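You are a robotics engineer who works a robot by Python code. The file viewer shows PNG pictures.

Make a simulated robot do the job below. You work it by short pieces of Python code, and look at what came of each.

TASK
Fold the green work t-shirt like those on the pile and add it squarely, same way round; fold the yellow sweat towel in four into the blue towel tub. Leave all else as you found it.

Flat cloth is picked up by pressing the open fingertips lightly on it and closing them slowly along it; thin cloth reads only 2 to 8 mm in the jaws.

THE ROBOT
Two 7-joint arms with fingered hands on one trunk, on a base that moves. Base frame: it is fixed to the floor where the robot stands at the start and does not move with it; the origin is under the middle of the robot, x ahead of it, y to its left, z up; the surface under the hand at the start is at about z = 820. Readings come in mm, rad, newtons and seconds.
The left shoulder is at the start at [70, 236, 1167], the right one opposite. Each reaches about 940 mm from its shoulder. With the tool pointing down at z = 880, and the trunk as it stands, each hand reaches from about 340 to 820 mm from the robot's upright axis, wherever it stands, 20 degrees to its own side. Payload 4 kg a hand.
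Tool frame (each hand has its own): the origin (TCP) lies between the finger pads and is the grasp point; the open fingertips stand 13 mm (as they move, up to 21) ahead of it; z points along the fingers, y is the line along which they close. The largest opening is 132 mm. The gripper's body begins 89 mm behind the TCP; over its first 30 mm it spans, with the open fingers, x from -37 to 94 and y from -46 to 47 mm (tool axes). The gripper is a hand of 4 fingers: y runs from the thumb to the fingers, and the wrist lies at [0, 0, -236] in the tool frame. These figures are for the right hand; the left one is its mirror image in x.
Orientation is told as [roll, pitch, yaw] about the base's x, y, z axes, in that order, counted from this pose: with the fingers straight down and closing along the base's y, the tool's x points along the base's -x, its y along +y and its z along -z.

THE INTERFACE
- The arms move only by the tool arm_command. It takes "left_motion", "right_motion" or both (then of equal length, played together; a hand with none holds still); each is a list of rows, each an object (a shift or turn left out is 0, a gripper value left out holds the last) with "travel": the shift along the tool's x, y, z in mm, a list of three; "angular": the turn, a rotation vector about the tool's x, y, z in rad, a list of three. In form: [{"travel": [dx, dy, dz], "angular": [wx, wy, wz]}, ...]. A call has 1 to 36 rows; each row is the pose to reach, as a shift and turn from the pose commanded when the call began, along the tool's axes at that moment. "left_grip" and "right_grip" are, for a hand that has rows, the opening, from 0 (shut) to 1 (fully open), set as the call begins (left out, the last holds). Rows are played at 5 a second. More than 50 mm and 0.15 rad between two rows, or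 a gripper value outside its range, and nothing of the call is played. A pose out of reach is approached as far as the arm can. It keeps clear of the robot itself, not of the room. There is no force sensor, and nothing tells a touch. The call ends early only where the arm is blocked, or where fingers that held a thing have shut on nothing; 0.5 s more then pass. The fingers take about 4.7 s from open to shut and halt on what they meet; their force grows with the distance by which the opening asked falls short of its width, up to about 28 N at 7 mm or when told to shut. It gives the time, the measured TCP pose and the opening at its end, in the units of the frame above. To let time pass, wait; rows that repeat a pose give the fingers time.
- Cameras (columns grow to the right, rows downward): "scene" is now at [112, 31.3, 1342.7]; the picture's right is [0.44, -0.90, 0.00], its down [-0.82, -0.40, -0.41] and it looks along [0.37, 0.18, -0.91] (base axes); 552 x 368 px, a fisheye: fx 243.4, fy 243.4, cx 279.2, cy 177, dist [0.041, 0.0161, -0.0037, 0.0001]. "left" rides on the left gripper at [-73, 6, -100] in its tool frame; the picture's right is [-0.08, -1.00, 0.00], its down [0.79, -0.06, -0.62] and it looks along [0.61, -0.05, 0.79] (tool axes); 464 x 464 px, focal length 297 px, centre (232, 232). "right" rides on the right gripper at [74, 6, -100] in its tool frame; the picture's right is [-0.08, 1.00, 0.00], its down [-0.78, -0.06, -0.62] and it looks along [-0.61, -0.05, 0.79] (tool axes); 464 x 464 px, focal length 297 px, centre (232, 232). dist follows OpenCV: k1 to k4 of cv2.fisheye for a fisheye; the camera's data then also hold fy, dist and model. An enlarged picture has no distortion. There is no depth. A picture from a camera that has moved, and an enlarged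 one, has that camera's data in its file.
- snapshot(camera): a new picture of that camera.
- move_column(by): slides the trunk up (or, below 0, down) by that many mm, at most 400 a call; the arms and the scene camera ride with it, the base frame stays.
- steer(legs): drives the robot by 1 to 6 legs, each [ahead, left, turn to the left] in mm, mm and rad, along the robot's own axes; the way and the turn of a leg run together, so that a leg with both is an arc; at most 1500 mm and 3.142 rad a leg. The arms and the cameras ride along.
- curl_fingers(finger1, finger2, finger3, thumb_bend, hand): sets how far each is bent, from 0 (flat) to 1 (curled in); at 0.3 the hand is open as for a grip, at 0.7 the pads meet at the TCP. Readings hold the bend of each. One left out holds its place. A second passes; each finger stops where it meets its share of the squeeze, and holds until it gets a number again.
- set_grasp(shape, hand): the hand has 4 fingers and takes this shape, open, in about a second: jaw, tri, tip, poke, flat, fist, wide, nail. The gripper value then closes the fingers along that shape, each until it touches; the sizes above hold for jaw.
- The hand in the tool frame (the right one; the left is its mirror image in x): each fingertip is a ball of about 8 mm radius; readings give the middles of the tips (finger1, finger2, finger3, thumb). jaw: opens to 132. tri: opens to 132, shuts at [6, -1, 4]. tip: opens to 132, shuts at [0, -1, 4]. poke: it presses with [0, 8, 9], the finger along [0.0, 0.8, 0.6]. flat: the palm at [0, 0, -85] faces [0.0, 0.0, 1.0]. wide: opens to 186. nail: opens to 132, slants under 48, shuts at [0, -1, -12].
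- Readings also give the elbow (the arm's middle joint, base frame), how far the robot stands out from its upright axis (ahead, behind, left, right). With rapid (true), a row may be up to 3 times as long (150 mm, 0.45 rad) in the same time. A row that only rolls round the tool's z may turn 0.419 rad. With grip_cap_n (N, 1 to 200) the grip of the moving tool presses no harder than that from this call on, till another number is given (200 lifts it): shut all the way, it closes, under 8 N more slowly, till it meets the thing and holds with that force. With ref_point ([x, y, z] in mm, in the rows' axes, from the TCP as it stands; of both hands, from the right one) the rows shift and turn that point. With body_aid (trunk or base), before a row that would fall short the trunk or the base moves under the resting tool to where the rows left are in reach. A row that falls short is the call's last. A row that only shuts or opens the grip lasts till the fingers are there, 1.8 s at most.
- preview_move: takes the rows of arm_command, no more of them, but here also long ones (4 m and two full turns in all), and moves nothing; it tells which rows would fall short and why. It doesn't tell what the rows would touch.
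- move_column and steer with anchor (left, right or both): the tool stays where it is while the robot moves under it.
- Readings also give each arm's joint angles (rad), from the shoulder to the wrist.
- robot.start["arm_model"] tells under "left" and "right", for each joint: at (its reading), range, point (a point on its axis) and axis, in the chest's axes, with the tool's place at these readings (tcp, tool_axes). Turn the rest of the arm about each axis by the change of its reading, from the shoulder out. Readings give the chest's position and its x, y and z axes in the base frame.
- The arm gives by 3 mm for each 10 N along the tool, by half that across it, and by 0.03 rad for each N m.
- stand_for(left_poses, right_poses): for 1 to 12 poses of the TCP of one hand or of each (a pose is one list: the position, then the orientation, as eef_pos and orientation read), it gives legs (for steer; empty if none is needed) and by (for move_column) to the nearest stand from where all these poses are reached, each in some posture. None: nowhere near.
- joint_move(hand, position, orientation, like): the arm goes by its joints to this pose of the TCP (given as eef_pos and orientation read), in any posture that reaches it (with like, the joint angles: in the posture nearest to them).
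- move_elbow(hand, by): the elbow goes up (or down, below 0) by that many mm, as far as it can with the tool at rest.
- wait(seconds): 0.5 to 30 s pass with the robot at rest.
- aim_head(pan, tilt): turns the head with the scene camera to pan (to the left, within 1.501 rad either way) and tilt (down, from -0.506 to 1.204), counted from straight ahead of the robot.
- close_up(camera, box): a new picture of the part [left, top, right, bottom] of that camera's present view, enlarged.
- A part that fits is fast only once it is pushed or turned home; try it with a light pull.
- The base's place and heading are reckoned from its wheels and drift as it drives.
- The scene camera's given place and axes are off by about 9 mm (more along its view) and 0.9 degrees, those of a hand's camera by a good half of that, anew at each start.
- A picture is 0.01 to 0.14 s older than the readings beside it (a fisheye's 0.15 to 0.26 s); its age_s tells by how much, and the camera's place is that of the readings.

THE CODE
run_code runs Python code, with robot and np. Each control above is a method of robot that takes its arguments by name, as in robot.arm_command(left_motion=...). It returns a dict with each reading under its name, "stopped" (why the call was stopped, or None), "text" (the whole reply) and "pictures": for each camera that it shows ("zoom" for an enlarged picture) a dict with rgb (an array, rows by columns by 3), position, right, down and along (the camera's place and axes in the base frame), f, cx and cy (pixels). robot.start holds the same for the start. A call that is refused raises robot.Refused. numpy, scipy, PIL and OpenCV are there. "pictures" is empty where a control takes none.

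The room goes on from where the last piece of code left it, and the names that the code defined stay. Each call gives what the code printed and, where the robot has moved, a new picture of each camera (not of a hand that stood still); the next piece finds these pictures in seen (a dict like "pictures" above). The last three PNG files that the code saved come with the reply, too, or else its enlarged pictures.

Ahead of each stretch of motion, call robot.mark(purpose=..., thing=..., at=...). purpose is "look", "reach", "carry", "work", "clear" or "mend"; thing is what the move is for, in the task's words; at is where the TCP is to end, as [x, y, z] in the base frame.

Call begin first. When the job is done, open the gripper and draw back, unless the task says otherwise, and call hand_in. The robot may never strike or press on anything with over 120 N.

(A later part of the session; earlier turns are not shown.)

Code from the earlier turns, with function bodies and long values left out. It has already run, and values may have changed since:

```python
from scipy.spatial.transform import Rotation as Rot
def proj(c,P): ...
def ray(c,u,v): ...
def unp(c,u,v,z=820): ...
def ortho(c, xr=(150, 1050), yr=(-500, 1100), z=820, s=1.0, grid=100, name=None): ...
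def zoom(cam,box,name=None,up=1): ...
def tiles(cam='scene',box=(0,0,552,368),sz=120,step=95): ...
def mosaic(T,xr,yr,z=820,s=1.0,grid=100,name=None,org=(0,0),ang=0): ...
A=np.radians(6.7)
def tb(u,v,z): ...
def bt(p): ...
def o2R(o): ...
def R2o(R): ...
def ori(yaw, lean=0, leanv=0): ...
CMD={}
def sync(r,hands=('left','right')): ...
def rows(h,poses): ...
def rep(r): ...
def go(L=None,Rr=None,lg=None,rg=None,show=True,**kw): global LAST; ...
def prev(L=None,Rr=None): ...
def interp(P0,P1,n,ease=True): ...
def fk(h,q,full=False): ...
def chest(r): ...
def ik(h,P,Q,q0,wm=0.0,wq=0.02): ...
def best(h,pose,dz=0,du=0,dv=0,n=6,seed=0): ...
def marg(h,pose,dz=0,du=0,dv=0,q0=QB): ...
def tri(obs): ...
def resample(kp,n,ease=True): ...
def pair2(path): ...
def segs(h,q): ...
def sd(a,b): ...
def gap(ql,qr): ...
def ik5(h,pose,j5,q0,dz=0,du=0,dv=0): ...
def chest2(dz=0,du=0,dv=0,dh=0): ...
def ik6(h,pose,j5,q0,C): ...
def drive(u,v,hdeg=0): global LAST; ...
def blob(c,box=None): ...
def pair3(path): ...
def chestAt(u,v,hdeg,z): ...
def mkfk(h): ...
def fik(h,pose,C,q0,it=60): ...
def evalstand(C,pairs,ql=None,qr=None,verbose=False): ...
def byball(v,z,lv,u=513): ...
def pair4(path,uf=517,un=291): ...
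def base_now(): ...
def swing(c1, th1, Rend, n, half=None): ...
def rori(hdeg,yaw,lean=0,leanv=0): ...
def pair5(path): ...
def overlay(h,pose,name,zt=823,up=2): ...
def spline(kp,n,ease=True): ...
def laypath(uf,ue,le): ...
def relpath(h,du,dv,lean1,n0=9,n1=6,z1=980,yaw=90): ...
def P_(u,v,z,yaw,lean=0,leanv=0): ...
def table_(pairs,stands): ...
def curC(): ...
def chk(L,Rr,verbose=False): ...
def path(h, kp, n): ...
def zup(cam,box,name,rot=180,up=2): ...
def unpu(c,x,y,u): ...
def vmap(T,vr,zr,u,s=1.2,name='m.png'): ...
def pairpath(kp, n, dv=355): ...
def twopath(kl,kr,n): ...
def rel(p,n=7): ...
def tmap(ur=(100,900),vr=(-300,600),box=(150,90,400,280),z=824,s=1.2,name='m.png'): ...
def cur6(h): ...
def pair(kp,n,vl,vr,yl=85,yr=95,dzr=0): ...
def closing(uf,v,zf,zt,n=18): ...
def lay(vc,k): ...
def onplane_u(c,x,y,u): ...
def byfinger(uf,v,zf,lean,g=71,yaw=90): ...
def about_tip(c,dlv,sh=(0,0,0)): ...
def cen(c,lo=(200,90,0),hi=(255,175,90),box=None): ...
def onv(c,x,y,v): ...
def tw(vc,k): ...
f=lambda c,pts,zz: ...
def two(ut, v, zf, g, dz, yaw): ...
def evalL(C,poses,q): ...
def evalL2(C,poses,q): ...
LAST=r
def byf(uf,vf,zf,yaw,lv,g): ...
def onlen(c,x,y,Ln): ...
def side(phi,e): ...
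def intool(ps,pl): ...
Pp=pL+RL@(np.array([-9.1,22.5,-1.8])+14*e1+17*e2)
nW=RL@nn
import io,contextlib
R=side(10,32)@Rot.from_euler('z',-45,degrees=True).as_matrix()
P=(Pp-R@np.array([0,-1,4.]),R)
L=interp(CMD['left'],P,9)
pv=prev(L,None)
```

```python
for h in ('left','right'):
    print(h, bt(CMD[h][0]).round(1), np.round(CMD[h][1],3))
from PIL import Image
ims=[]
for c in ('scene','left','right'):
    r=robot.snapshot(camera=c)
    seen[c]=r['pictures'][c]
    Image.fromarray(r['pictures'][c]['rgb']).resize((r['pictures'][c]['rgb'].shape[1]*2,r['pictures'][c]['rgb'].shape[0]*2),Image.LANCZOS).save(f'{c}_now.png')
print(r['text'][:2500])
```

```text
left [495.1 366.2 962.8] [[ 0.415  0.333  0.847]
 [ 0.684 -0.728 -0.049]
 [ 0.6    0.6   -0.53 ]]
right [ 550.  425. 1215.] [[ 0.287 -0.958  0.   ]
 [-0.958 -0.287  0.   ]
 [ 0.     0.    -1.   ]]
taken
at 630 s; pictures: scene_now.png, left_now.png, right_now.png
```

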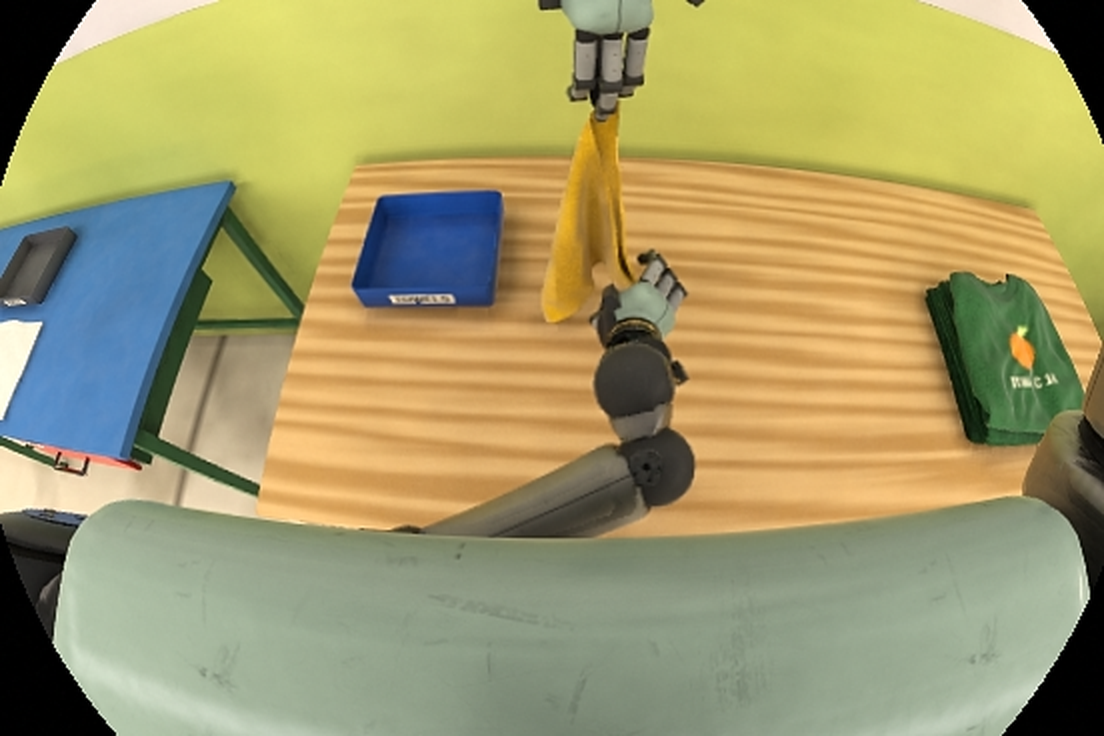

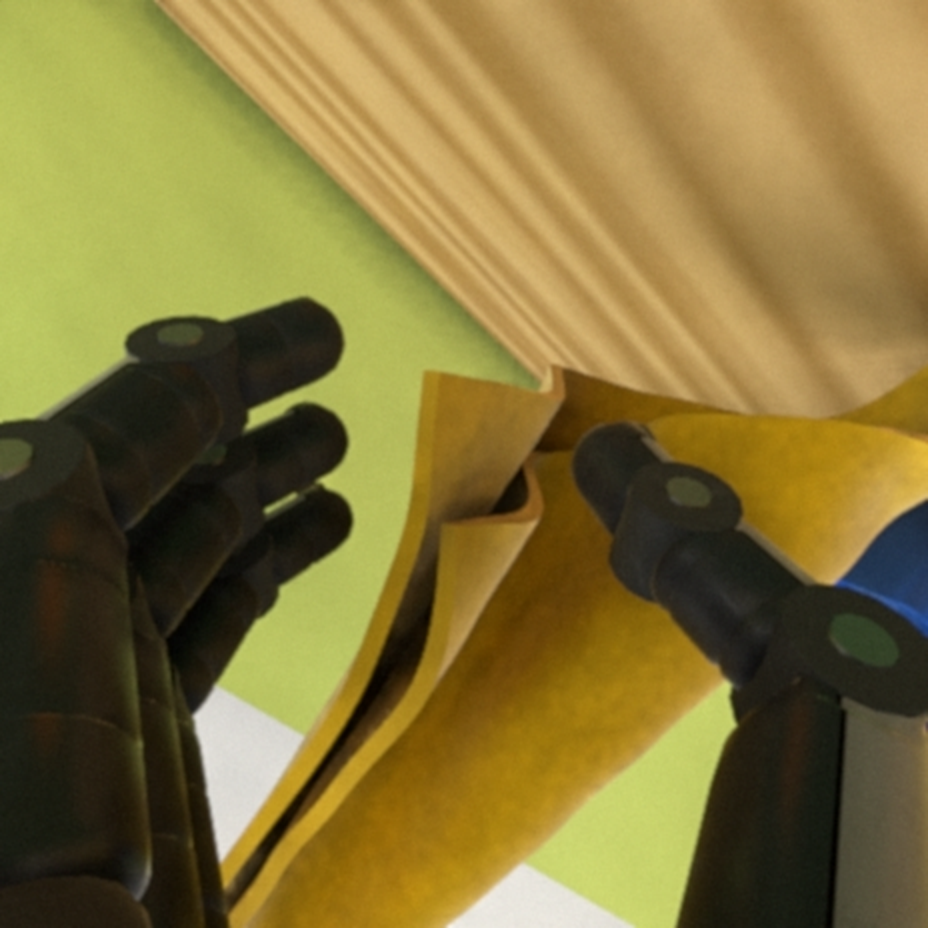

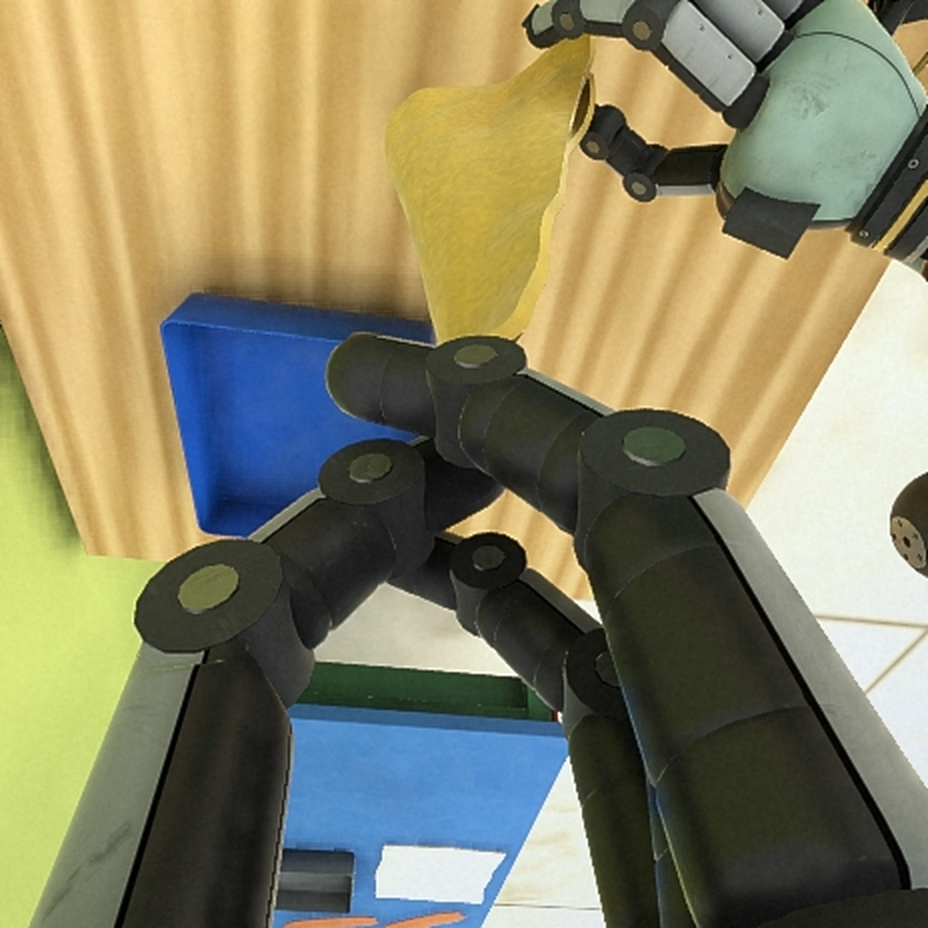

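```python
robot.mark(purpose='reach',thing='yellow sweat towel, second corner',at=CMD['left'][0].tolist())
r=go([CMD['left']]*9,lg=0)
z=zoom('left',[130,120,350,340],'zl.png')
z2=zoom('scene',[260,90,360,180],'zs.png')
z3=zoom('right',[200,0,380,140],'zr.png')
```

```text
t 633.8 stopped None
left uvz [494.  365.7 964.1] err [-1.1 -0.5  1.3] rot [-0.001  0.001 -0.001] w 0.0 bend [0.79, 0.64, 0.77, 0.72]
   tips [[-22.6, -10.9, -2.0], [-0.6, 14.8, 9.5], [23.5, -8.5, 0.0], [0.0, 1.7, -0.4]] j [0.143, -0.113, -1.154, 1.874, 1.354, -0.819, -1.3]
right uvz [ 547.8  423.7 1216.2] err [-2.2 -1.3  1.2] rot [-0.002 -0.    -0.003] w 0.0 bend [0.8, 0.65, 0.79, 0.83]
   tips [[22.9, -13.2, -1.5], [-0.7, 13.2, 10.6], [-22.4, -13.6, -2.0], [0.6, 0.5, 0.0]] j [2.452, 0.026, -2.32, 1.473, -0.955, 0.939, -0.36]
at 634 s; pictures: scene, left, zl.png, zs.png, zr.png
```

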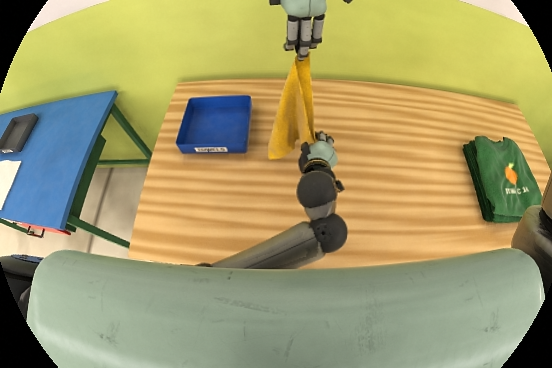

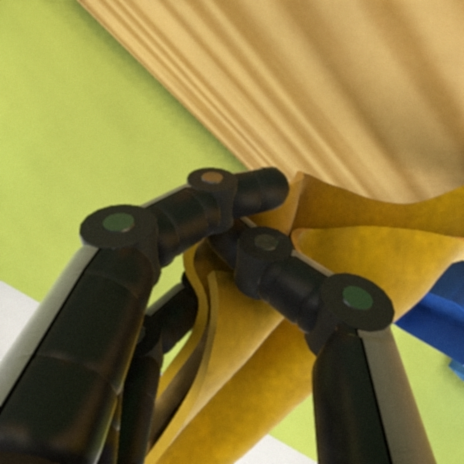

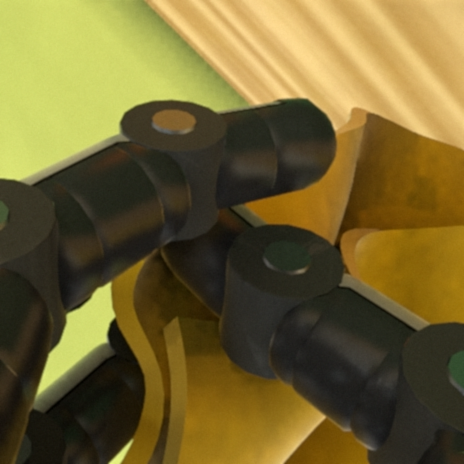

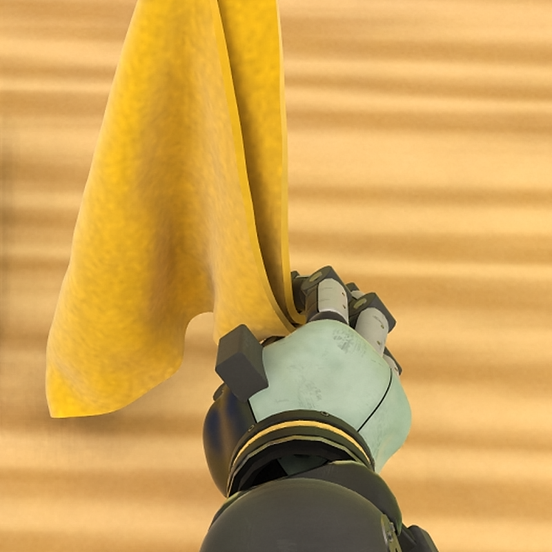

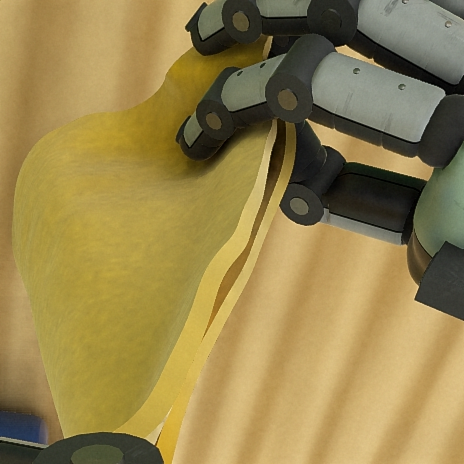

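```python
am=robot.start['arm_model']
print(np.round(am['left']['range'],2).tolist());print(np.round(am['right']['range'],2).tolist())
C=curC();print(bt(C[0]),LAST['trunk travel left (down, up)'])
qr0=np.array(LAST['right_joint angles']);ql0=np.array(LAST['left_joint angles'])
def seq(h,poses,q):
    o=[]
    for p in poses:
        q,e,m=fik(h,p,C,q);o.append((round(e,1),round(float(m),2)))
    return o,q
for yaw in (45,0,-30,-60,-90):
    for ln in (0,-25):
        poses=interp(CMD['right'],P_(500,240,1130,yaw/2+50,ln/2),8)+interp(P_(500,240,1130,yaw/2+50,ln/2),P_(500,240,1130,yaw,ln),8)
        o,q=seq('right',poses,qr0);print(yaw,ln,max(x[0] for x in o),min(x[1] for x in o),q.round(2))
```

```text
[[-1.15, 2.97], [-0.4, 2.57], [-2.57, 2.57], [0.03, 2.51], [-1.47, 1.47], [-2.01, 2.01], [-3.0, 3.0]]
[[-1.15, 2.97], [-0.4, 2.57], [-2.57, 2.57], [0.03, 2.51], [-1.47, 1.47], [-2.01, 2.01], [-3.0, 3.0]]
[  -7.61067776  467.48053177 1315.7       ] [-795.0, 145.0]
45 0 0.0 0.29 [ 2.34  0.58 -2.27  1.87 -1.17  0.53  0.36]
45 -25 0.0 0.25 [ 2.38  0.78 -2.2   2.26 -1.13 -0.02  0.59]
0 0 0.0 0.29 [ 2.34  0.58 -2.27  1.87 -1.17  0.53  1.15]
0 -25 0.0 0.25 [ 2.38  0.78 -2.2   2.26 -1.13 -0.02  1.37]
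-30 0 0.0 0.29 [ 2.34  0.58 -2.27  1.87 -1.17  0.53  1.67]
-30 -25 0.0 0.25 [ 2.38  0.78 -2.2   2.26 -1.13 -0.02  1.9 ]
-60 0 0.0 0.29 [ 2.34  0.58 -2.27  1.87 -1.17  0.53  2.2 ]
-60 -25 0.0 0.25 [ 2.38  0.78 -2.2   2.26 -1.13 -0.02  2.42]
-90 0 0.0 0.28 [ 2.33  0.58 -2.25  1.86 -1.19  0.52  2.72]
-90 -25 0.0 0.06 [ 2.33  0.8  -2.14  2.26 -1.17 -0.03  2.94]
at 634 s; pictures: none, as the robot has not moved
```

```python
from scipy.spatial.transform import RotationSpline
from scipy.interpolate import CubicSpline,PchipInterpolator
def kpath(K,n,tk=None,ease=0.5):
    tk=np.linspace(0,1,len(K)) if tk is None else np.array(tk,float)
    ps=PchipInterpolator(tk,np.array([k[0] for k in K]));rs=RotationSpline(tk,Rot.from_matrix(np.array([k[1] for k in K])))
    t=np.arange(1,n+1)/n;t=(1-ease)*t+ease*(3*t*t-2*t**3)
    return [(ps(x),rs(x).as_matrix()) for x in t]
def steps(h,L):
    Q=[CMD[h]]+L
    return round(max(np.linalg.norm(a[0]-b[0]) for a,b in zip(Q,Q[1:])),1),round(max(Rot.from_matrix(a[1].T@b[1]).magnitude() for a,b in zip(Q,Q[1:])),3)
Rz_=lambda d:Rot.from_euler('z',d,degrees=True).as_matrix()
KL=[CMD['left'],(tb(470,405,1010),side(15,48)@Rz_(-22)),P_(450,480,1085,140,-14,14),P_(465,530,1130,105,-3,12),P_(480,542,1135,90,0,10)]
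KR=[CMD['right'],P_(572,400,1220,58),P_(560,350,1215,8,0,-3),P_(515,305,1175,-45,0,-7),P_(480,297,1135,-85,0,-10)]
L=kpath(KL,34);Rr=kpath(KR,34)
print(steps('left',L),steps('right',Rr))
print([int(np.linalg.norm(a[0]-b[0])) for a,b in zip(L,Rr)])
print(chk(L,Rr));pv=prev(L,Rr)
```

```text
(np.float64(17.5), 0.141) (np.float64(12.7), 0.142)
[263, 262, 260, 257, 254, 251, 247, 243, 238, 233, 227, 221, 216, 212, 211, 212, 214, 215, 217, 220, 223, 228, 232, 234, 236, 238, 240, 242, 243, 244, 244, 245, 245, 244]
(np.float64(34.674513648169764), np.float64(0.0), 276)
left hand would fall short: row 4, 5, 6, 7, 8, 9, 10, 11, 12, 13, 14, 15, 16, 17, 18, 19, 20, 21, 22, 23, 24, 25, 26, 27, 28, 29, 30, 31, 32, 33, 34 (row 4: the arm would meet the robot's body; short by 8.0 mm and 0.07 rad; another posture of the arm reaches the last pose; with body_aid the robot looks for a place from which the rows are in reach)
right hand would fall short: row 33, 34 (row 33: joint 3, 7 at its end (1 is at the shoulder); short by 1.0 mm and 0.401 rad; another posture of the arm reaches the last pose; with body_aid the robot looks for a place from which the rows are in reach)
left fingertips at the last pose, as now bent (base frame): [[420.0, 618.0, 1134.0], [397.0, 591.0, 1127.0], [422.0, 573.0, 1140.0], [411.0, 594.0, 1136.0]]
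right fingertips at the last pose, as now bent (base frame): [[422.0, 370.0, 1142.0], [453.0, 355.0, 1126.0], [431.0, 325.0, 1134.0], [441.0, 351.0, 1136.0]]
at 634 s; pictures: scene
```

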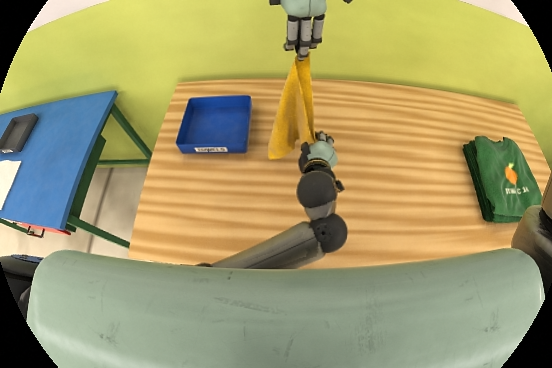

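```python
import io,contextlib
def pvq(L=None,Rr=None):
    a={}
    if L is not None: a['left_motion']=rows('left',L)
    if Rr is not None: a['right_motion']=rows('right',Rr)
    t=robot.preview_move(**a)['text']
    import re
    return ' | '.join(re.sub(r'row [\d, ]+\(','(',l)[:190] for l in t.split('\n') if 'fingertips' not in l)
for k1,k2 in [((tb(500,420,995),side(25,38)@Rz_(-30)),(tb(495,490,1070),side(50,58)@Rz_(-10))),
              ((tb(505,430,1000),side(30,36)@Rz_(-25)),(tb(500,500,1075),side(60,52)@Rz_(-5)))]:
    KL=[CMD['left'],k1,k2,P_(490,535,1125,100,-4,20),P_(480,542,1135,90,0,12)]
    KR=[CMD['right'],P_(585,405,1215,62),P_(580,355,1205,15,0,-3),P_(525,310,1170,-30,0,-7),P_(480,297,1135,-62,0,-10)]
    L=kpath(KL,34);Rr=kpath(KR,34)
    print(steps('left',L),steps('right',Rr))
    print([int(np.linalg.norm(a[0]-b[0])) for a,b in zip(L,Rr)])
    print(chk(L,Rr));print(pvq(L,Rr))
```

```text
(np.float64(16.4), 0.13) (np.float64(13.4), 0.127)
[263, 262, 260, 258, 256, 253, 249, 245, 241, 236, 230, 223, 216, 211, 207, 207, 208, 211, 213, 216, 220, 224, 228, 232, 234, 236, 238, 240, 242, 243, 244, 244, 245, 245]
(np.float64(35.382883040680895), np.float64(0.0), 233)
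left hand would fall short: (row 17: the arm would meet the robot's body; short by 9.0 mm and 0.087 rad; another posture of the arm reaches the last pose; with body_aid the robot looks for a
(np.float64(16.4), 0.129) (np.float64(13.4), 0.127)
[263, 261, 258, 255, 252, 248, 244, 240, 235, 230, 224, 218, 212, 208, 207, 207, 210, 213, 215, 218, 221, 225, 229, 232, 234, 236, 238, 240, 242, 243, 244, 244, 245, 245]
(np.float64(50.2404469434091), np.float64(0.0), 265)
left hand would fall short: (row 12: the arm would meet the robot's body; short by 14.0 mm and 0.122 rad; another posture of the arm reaches the last pose; with body_aid the robot looks for
at 634 s; pictures: scene
```

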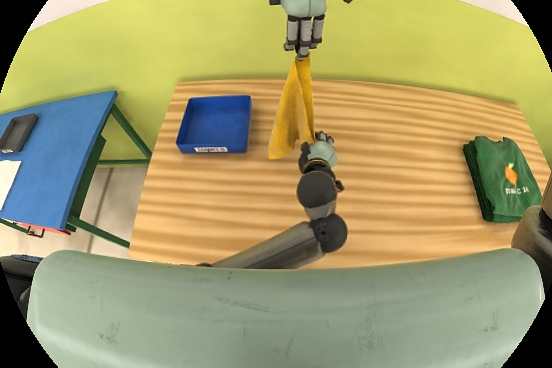

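```python
def tr(KL,n=34):
    L=kpath(KL,n);q=ql0.copy();o=[]
    for p in L:
        q,e,m=fik('left',p,C,q);o.append(e)
    print(steps('left',L),round(max(o),1),q.round(2),pvq(L,None) )
    return L
for ph1,e1,ph2,e2,e3 in [(35,25,70,25,50),(35,20,75,10,35),(30,28,60,28,45),(40,15,85,15,55)]:
    KL=[CMD['left'],(tb(505,425,1005),side(ph1,e1)@Rz_(-30)),(tb(500,495,1075),side(ph2,e2)@Rz_(-12)),(tb(490,535,1125),side(88,(e2+e3)/2+3)),(tb(480,542,1135),side(90,e3))]
    print(ph1,e1,ph2,e2,e3);tr(KL)
print(bt(LAST['left_elbow']))
```

```text
35 25 70 25 50
(np.float64(15.6), 0.119) 0.0 [ 1.71  0.97 -1.55  2.02 -1.    0.42 -0.32] every row is in reach
35 20 75 10 35
(np.float64(15.6), 0.131) 0.0 [ 1.19  1.04 -1.05  2.   -1.    0.44 -0.47] every row is in reach
30 28 60 28 45
(np.float64(15.6), 0.118) 0.0 [ 1.55  1.01 -1.4   2.02 -0.99  0.42 -0.37] every row is in reach
40 15 85 15 55
(np.float64(15.6), 0.143) 0.0 [ 1.84  0.91 -1.67  2.01 -1.    0.42 -0.27] every row is in reach
[123.67297871 632.79254447 978.8       ]
at 634 s; pictures: scene
```

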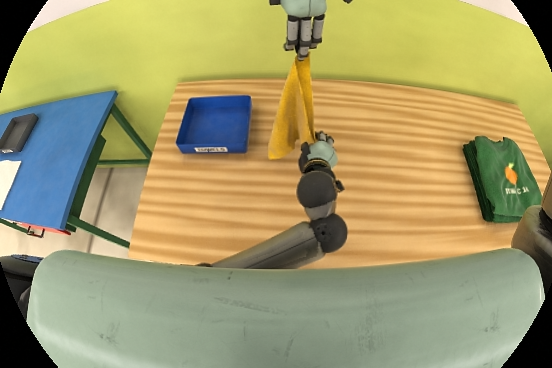

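```python
KL=[CMD['left'],(tb(500,425,1005),side(35,25)@Rz_(-30)),(tb(490,490,1075),side(70,27)@Rz_(-12)),(tb(485,530,1125),side(88,44)),(tb(480,542,1135),side(90,62))]
KR=[CMD['right'],P_(580,400,1217,62),P_(570,345,1207,15,0,-3),P_(520,306,1170,-30,0,-7),P_(480,297,1135,-62,0,-10)]
L=kpath(KL,35);Rr=kpath(KR,35)
print(steps('left',L),steps('right',Rr))
print([int(np.linalg.norm(a[0]-b[0])) for a,b in zip(L,Rr)])
print(chk(L,Rr));t=pvq(L,Rr);print(t)
if 'every row' in t:
    robot.mark(purpose='work',thing='yellow sweat towel (spread it by two corners)',at=L[-1][0].tolist())
    r=go(L,Rr)
    zoom('scene',[200,20,400,220],'zs.png')
```

```text
(np.float64(14.6), 0.117) (np.float64(11.9), 0.123)
[262, 260, 258, 255, 251, 247, 243, 239, 234, 229, 223, 218, 213, 209, 208, 208, 210, 212, 214, 216, 219, 222, 225, 229, 231, 234, 236, 238, 240, 242, 243, 244, 244, 245, 244]
(np.float64(1.226595006883454e-12), np.float64(0.2527202724786328), 271)
every row is in reach
t 641.4 stopped None
left uvz [ 477.7  540.9 1135.7] err [-2.3 -1.1  0.7] rot [ 0.004 -0.002 -0.003] w 0.0 bend [0.79, 0.64, 0.76, 0.74]
   tips [[-23.0, -11.9, -2.5], [-0.7, 16.5, 8.4], [23.5, -7.2, 1.5], [-0.5, 3.0, -2.4]] j [1.59, 0.794, -1.269, 1.984, -1.386, 0.293, -0.278]
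right uvz [ 477.4  297.4 1136.4] err [-2.6  0.4  1.4] rot [ 0.005 -0.002  0.002] w 0.0 bend [0.8, 0.65, 0.79, 0.84]
   tips [[22.9, -13.2, -1.5], [-0.7, 13.2, 10.6], [-22.4, -13.6, -2.0], [0.4, 1.4, 0.8]] j [2.204, 0.716, -2.009, 1.97, -1.199, 0.487, 2.334]
at 641 s; pictures: scene, right, left, zs.png
```

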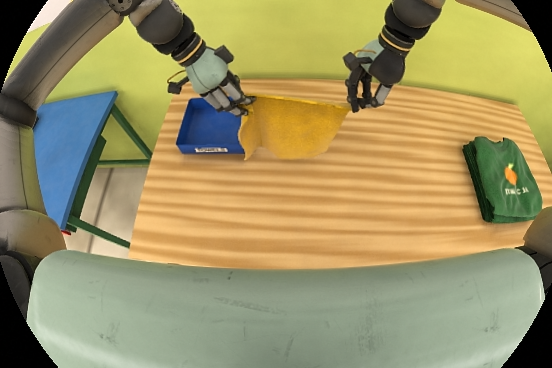

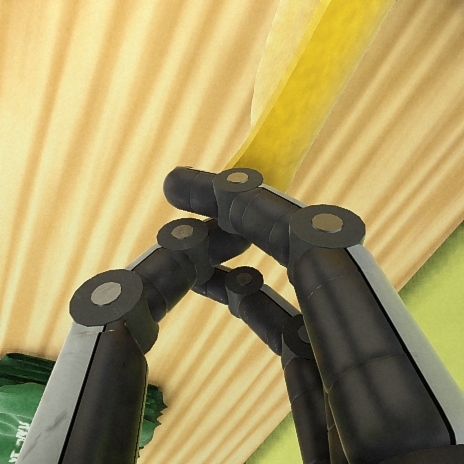

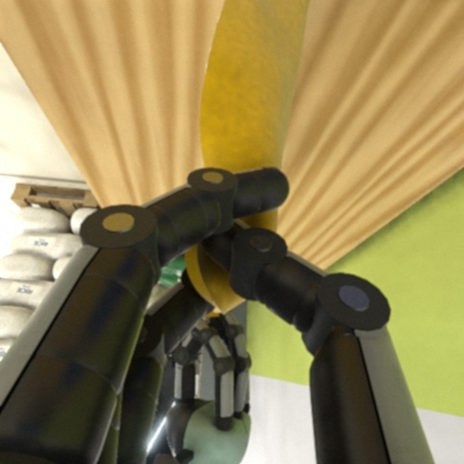

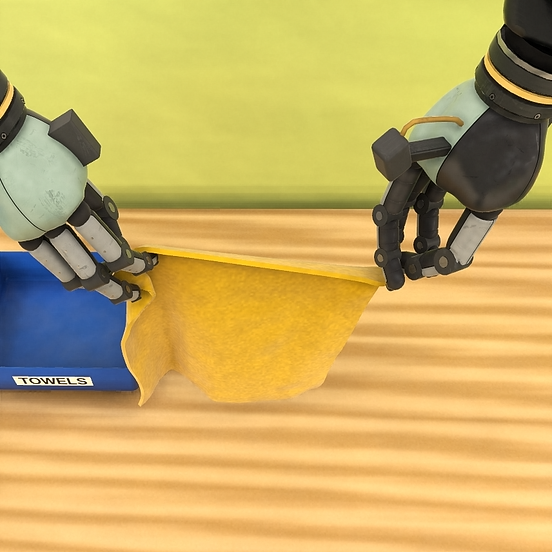

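```python
zs=zoom('scene',[225,75,365,175],'zs.png',up=2)
zl=zoom('left',[130,180,330,380],'zl.png',up=1.5)
zr=zoom('right',[160,0,400,240],'zr.png',up=1.5)
print(bt(zs['position']))
```

```text
[ 113.11583439  465.7836923  1497.5       ]
at 644 s; pictures: zs.png, zl.png, zr.png
```

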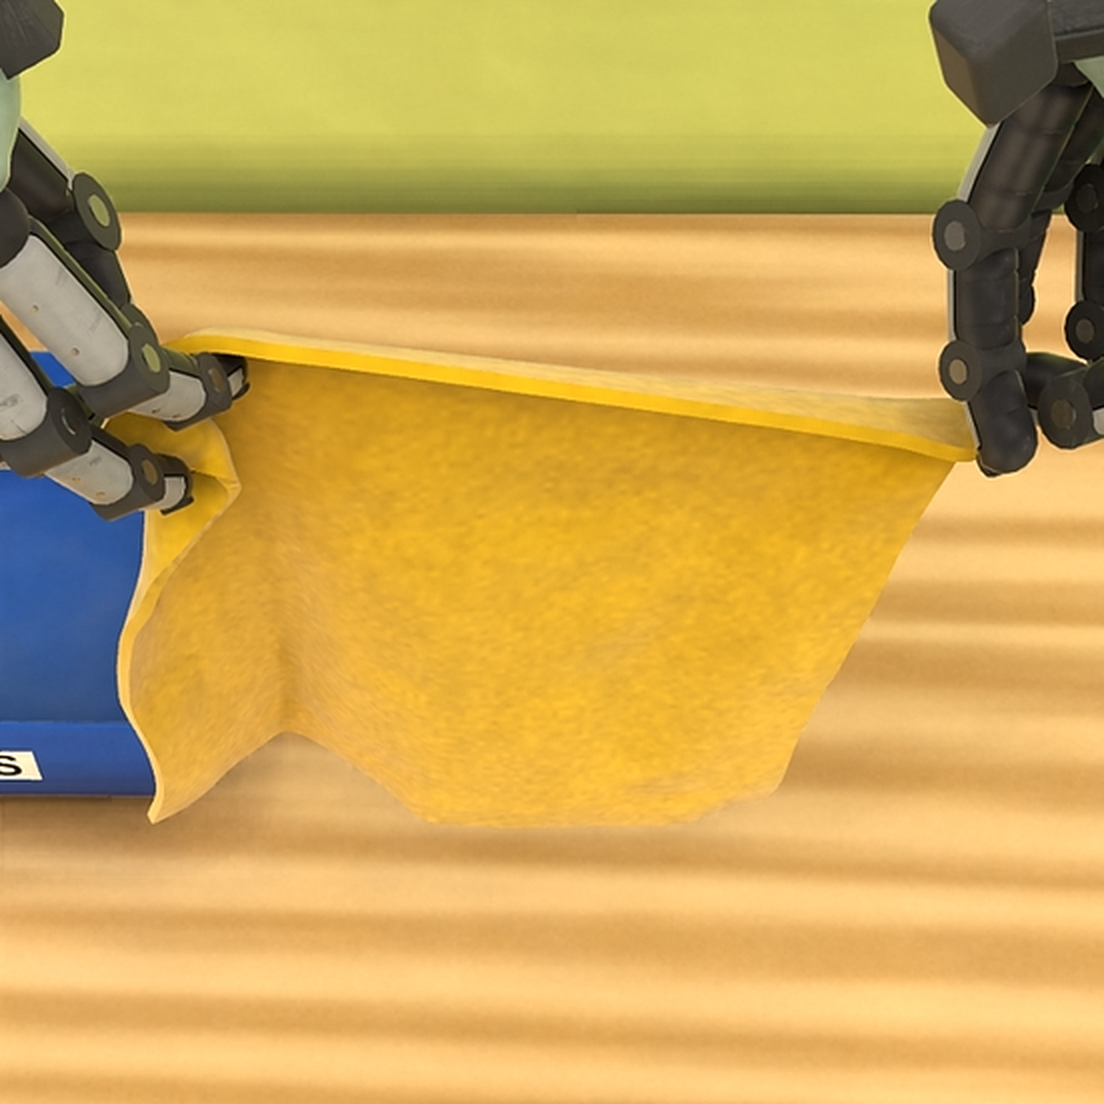

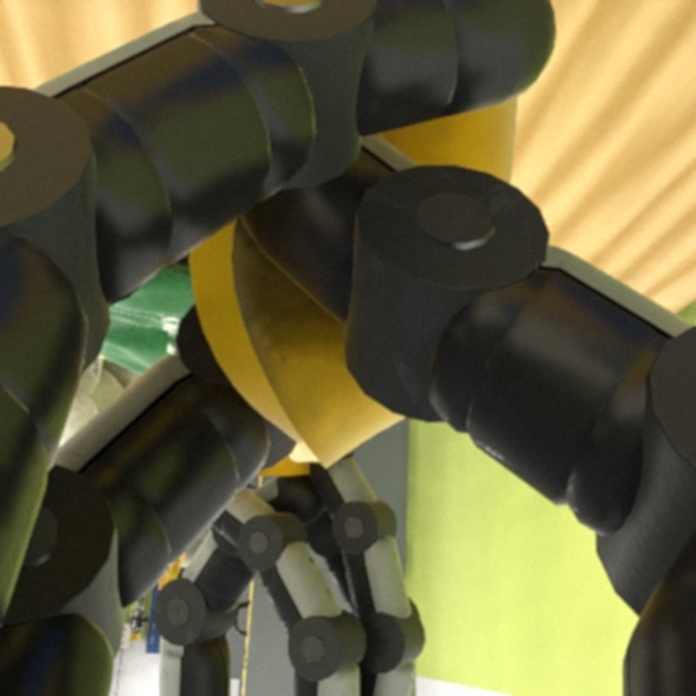

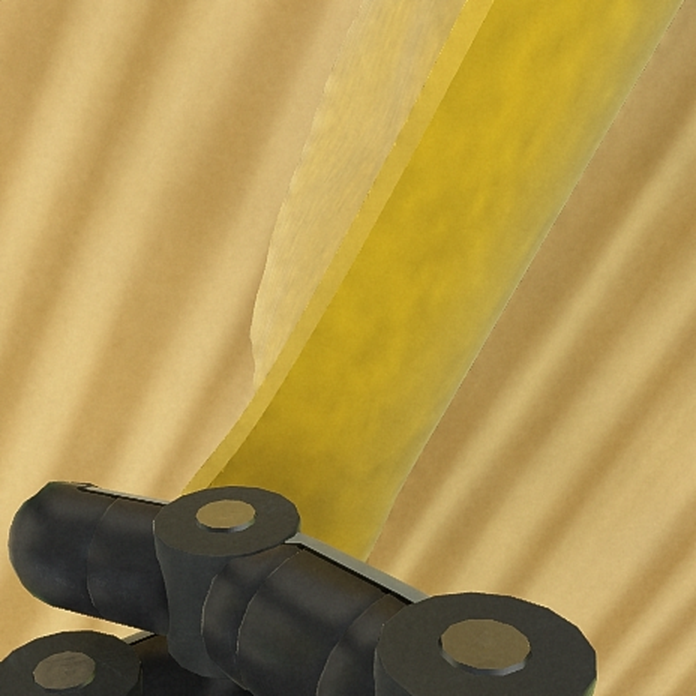

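```python
KL=[CMD['left'],P_(410,512,1130,90,0,26),P_(395,502,1108,90,0,24),P_(470,500,1055,90,-3,22),P_(570,500,970,90,-6,20),P_(655,500,885,90,-10,18)]
KR=[CMD['right'],P_(410,273,1130,-62,0,-10),P_(395,264,1108,-62,0,-10),P_(470,262,1055,-62,-3,-10),P_(570,262,970,-62,-6,-10),P_(655,262,885,-62,-10,-10)]
tk=[0,0.18,0.29,0.5,0.75,1]
L=kpath(KL,32,tk);Rr=kpath(KR,32,tk)
print(steps('left',L),steps('right',Rr))
print(chk(L,Rr));t=pvq(L,Rr);print(t)
if 'every row' in t:
    robot.mark(purpose='work',thing='yellow sweat towel (lay it out for the first fold)',at=L[-1][0].tolist())
    r=go(L,Rr)
    zs=zoom('scene',[215,85,365,215],'zs.png',up=1.7)
    mosaic([zs],(330,760),(180,620),z=823,s=2,grid=50,ang=A,name='m.png')
```

```text
(np.float64(21.1), 0.013) (np.float64(21.1), 0.012)
(np.float64(6.684679588337244e-13), np.float64(0.22728775368168463), 267)
every row is in reach
t 651.1 stopped None
left uvz [654.4 499.  885.2] err [-0.6 -1.   0.2] rot [-0.002 -0.001 -0.002] w 0.0 bend [0.79, 0.63, 0.77, 0.74]
   tips [[-23.0, -11.9, -2.5], [-0.7, 16.5, 8.4], [23.1, -8.2, 1.4], [-0.1, 2.4, -1.7]] j [1.443, 0.34, -1.801, 1.19, -0.916, 0.054, -0.71]
right uvz [653.6 261.5 886.5] err [-1.4 -0.5  1.5] rot [0.005 0.002 0.009] w 0.0 bend [0.8, 0.65, 0.79, 0.84]
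   tips [[22.9, -13.2, -1.5], [-0.7, 13.2, 10.6], [-22.4, -13.6, -2.0], [0.8, 0.4, 0.3]] j [1.667, 0.478, -2.208, 1.281, -0.761, 0.232, 1.943]
at 651 s; pictures: scene, right, left, zs.png, m.png
```

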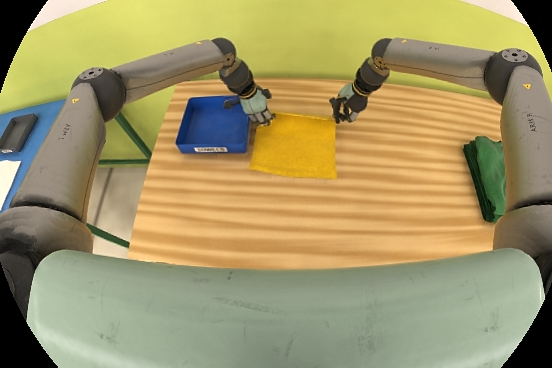

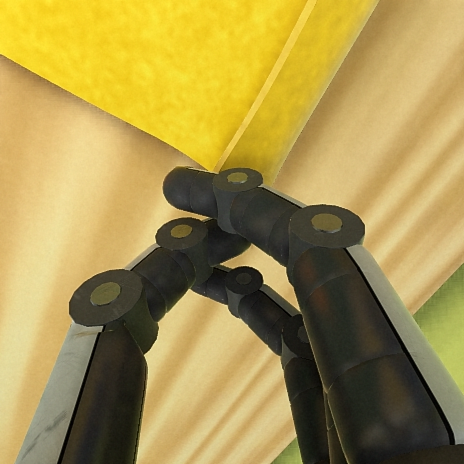

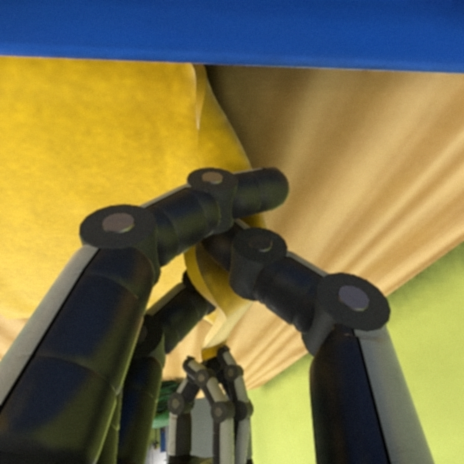

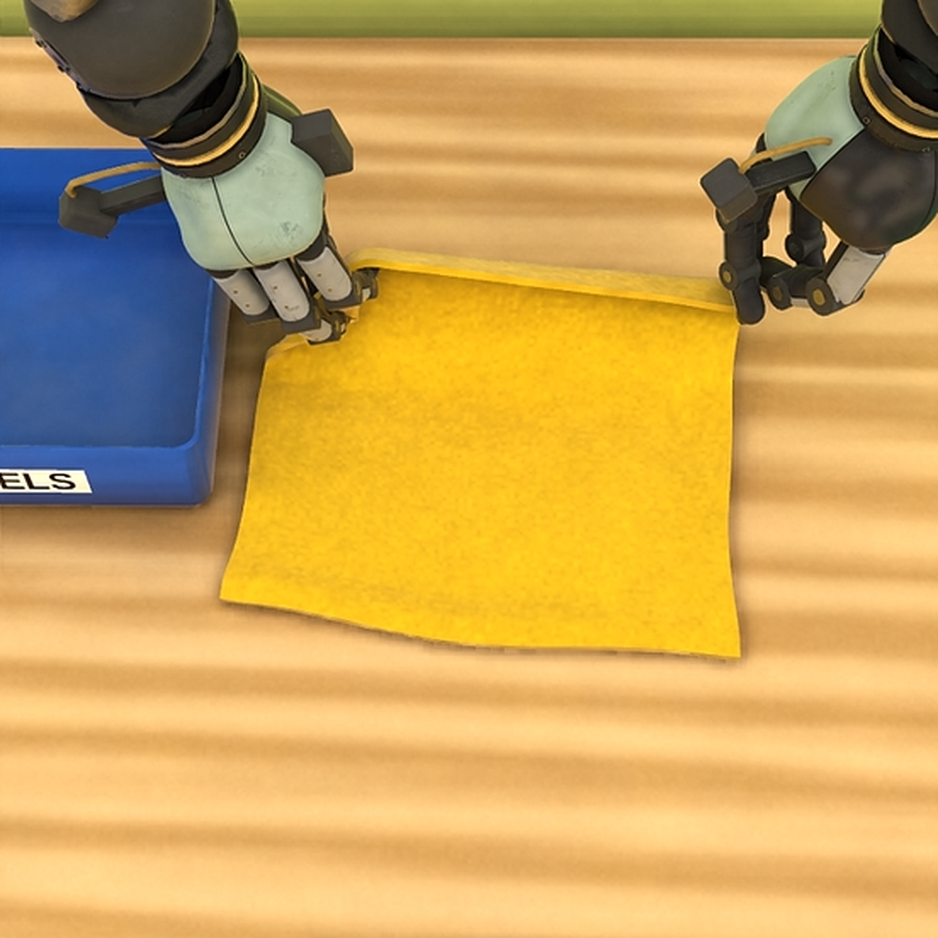

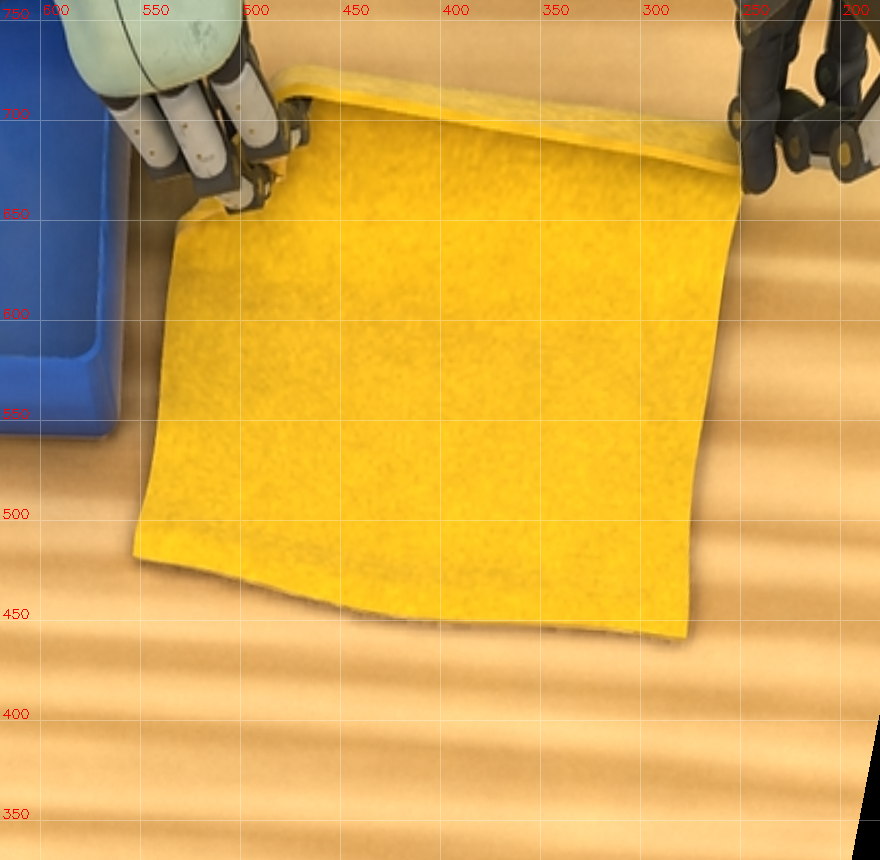

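```python
KL=[CMD['left'],P_(645,503,930,90,-14,17),P_(600,510,938,90,-22,15),P_(548,517,895,90,-32,12)]
KR=[CMD['right'],P_(625,265,930,-63,-14,-9),P_(565,270,938,-65,-22,-7),P_(502,276,895,-66,-30,-5)]
L=kpath(KL,16,[0,0.28,0.6,1]);Rr=kpath(KR,16,[0,0.28,0.6,1])
print(steps('left',L),steps('right',Rr));print([int(np.linalg.norm(a[0]-b[0])) for a,b in zip(L,Rr)])
print(chk(L,Rr));t=pvq(L,Rr);print(t)
if 'every row' in t:
    robot.mark(purpose='work',thing='yellow sweat towel (first fold)',at=L[-1][0].tolist())
    r=go(L,Rr)
    zs=zoom('scene',[215,95,365,215],'zs.png',up=1.7)
    mosaic([zs],(330,760),(180,620),z=823,s=2,grid=50,ang=A,name='m.png')
```

```text
(np.float64(13.2), 0.038) (np.float64(16.1), 0.037)
[237, 238, 238, 238, 238, 239, 240, 241, 242, 243, 243, 244, 244, 244, 245, 245]
(np.float64(1.469836182266996e-12), np.float64(0.3941354743602341), 263)
every row is in reach
t 654.6 stopped None
left uvz [547.1 516.6 896.4] err [-0.9 -0.4  1.4] rot [0.001 0.001 0.001] w 0.0 bend [0.79, 0.63, 0.77, 0.74]
   tips [[-23.0, -11.9, -2.5], [-0.7, 16.5, 8.4], [23.1, -8.2, 1.4], [-0.1, 2.4, -1.7]] j [1.428, 0.571, -1.897, 1.937, -0.808, -0.723, -0.471]
right uvz [500.6 275.9 897.4] err [-1.4 -0.1  2.4] rot [ 0.002 -0.002  0.007] w 0.0 bend [0.8, 0.65, 0.79, 0.84]
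   tips [[22.9, -13.2, -1.5], [0.1, 14.6, 9.9], [-22.4, -13.6, -2.0], [-0.2, 2.6, -1.3]] j [1.613, 0.82, -2.149, 2.136, -0.738, -0.702, 2.18]
at 655 s; pictures: scene, right, left, zs.png, m.png
```

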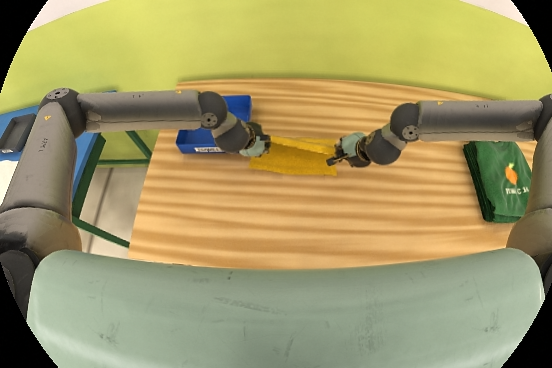

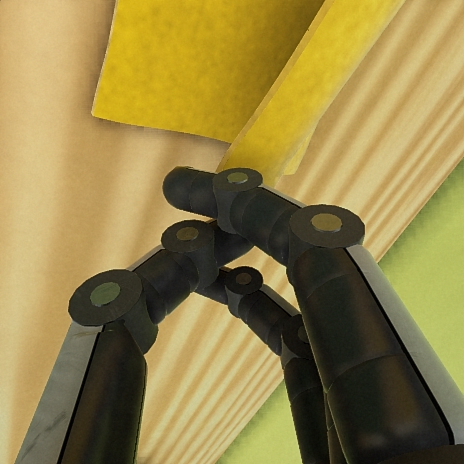

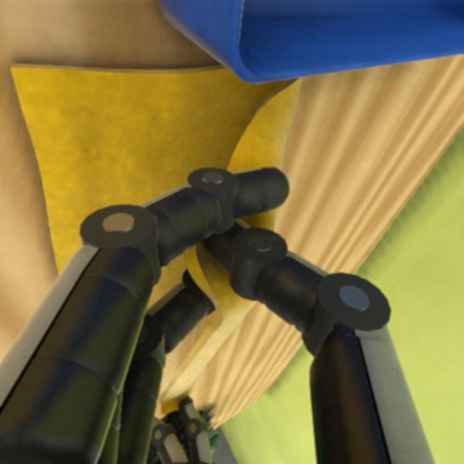

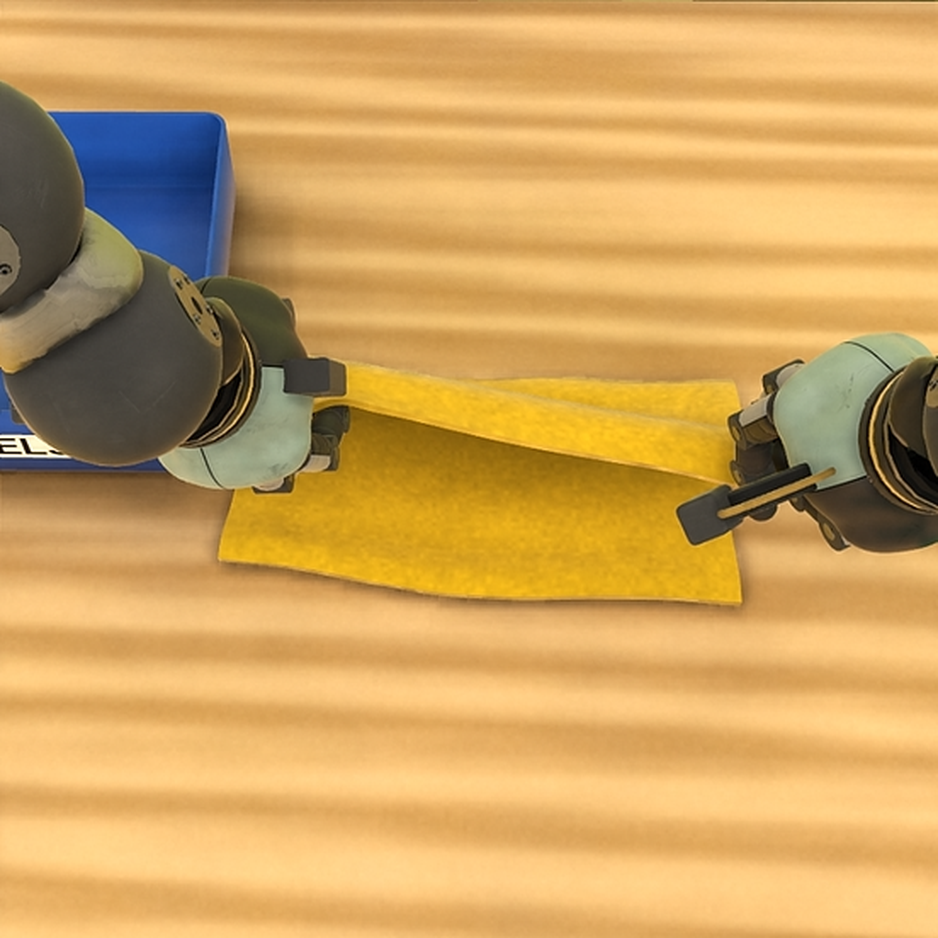

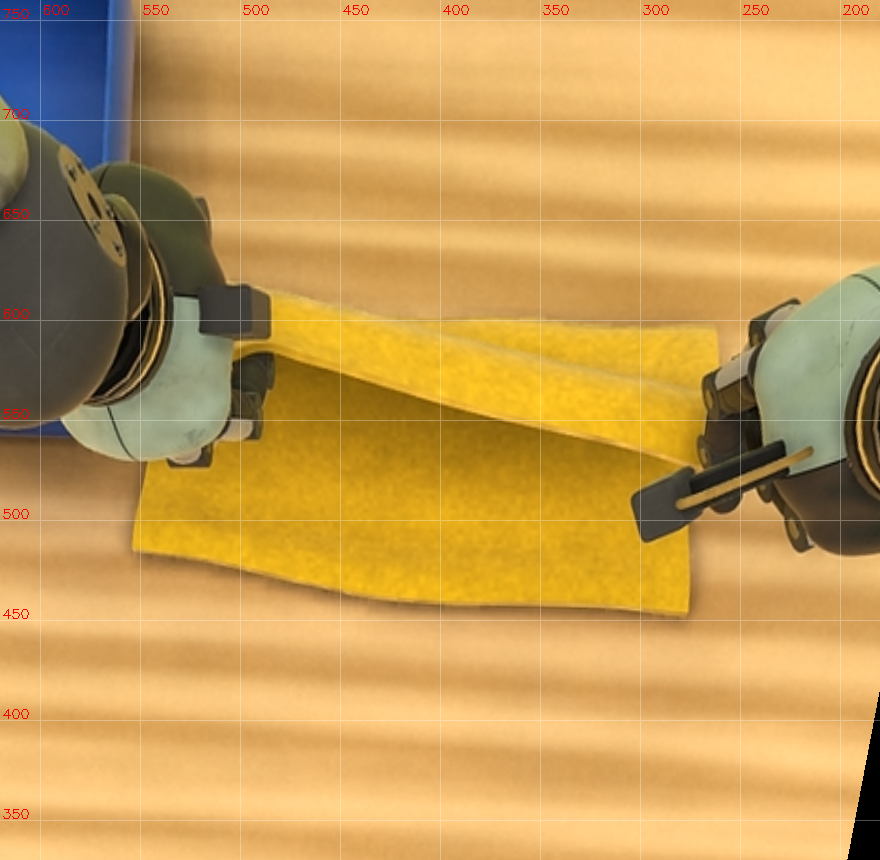

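```python
print('L corner',f(seen['left'],[(12,66),(120,69),(200,68),(298,80),(55,260)],824))
print('R corner',f(seen['right'],[(93,115),(230,141),(118,0),(285,173)],824))
zl=zoom('left',[150,60,330,340],'zl.png',up=2)
zr=zoom('right',[170,100,330,260],'zr.png',up=1.8)
zs2=zoom('scene',[245,130,345,180],'zs.png',up=2)
```

```text
L corner [[493.0, 558.0], [531.0, 552.0], [569.0, 547.0], [637.0, 531.0], [470.0, 450.0]]
R corner [[460.0, 287.0], [540.0, 286.0], [464.0, 334.0], [601.0, 268.0]]
at 655 s; pictures: zl.png, zr.png, zs.png
```

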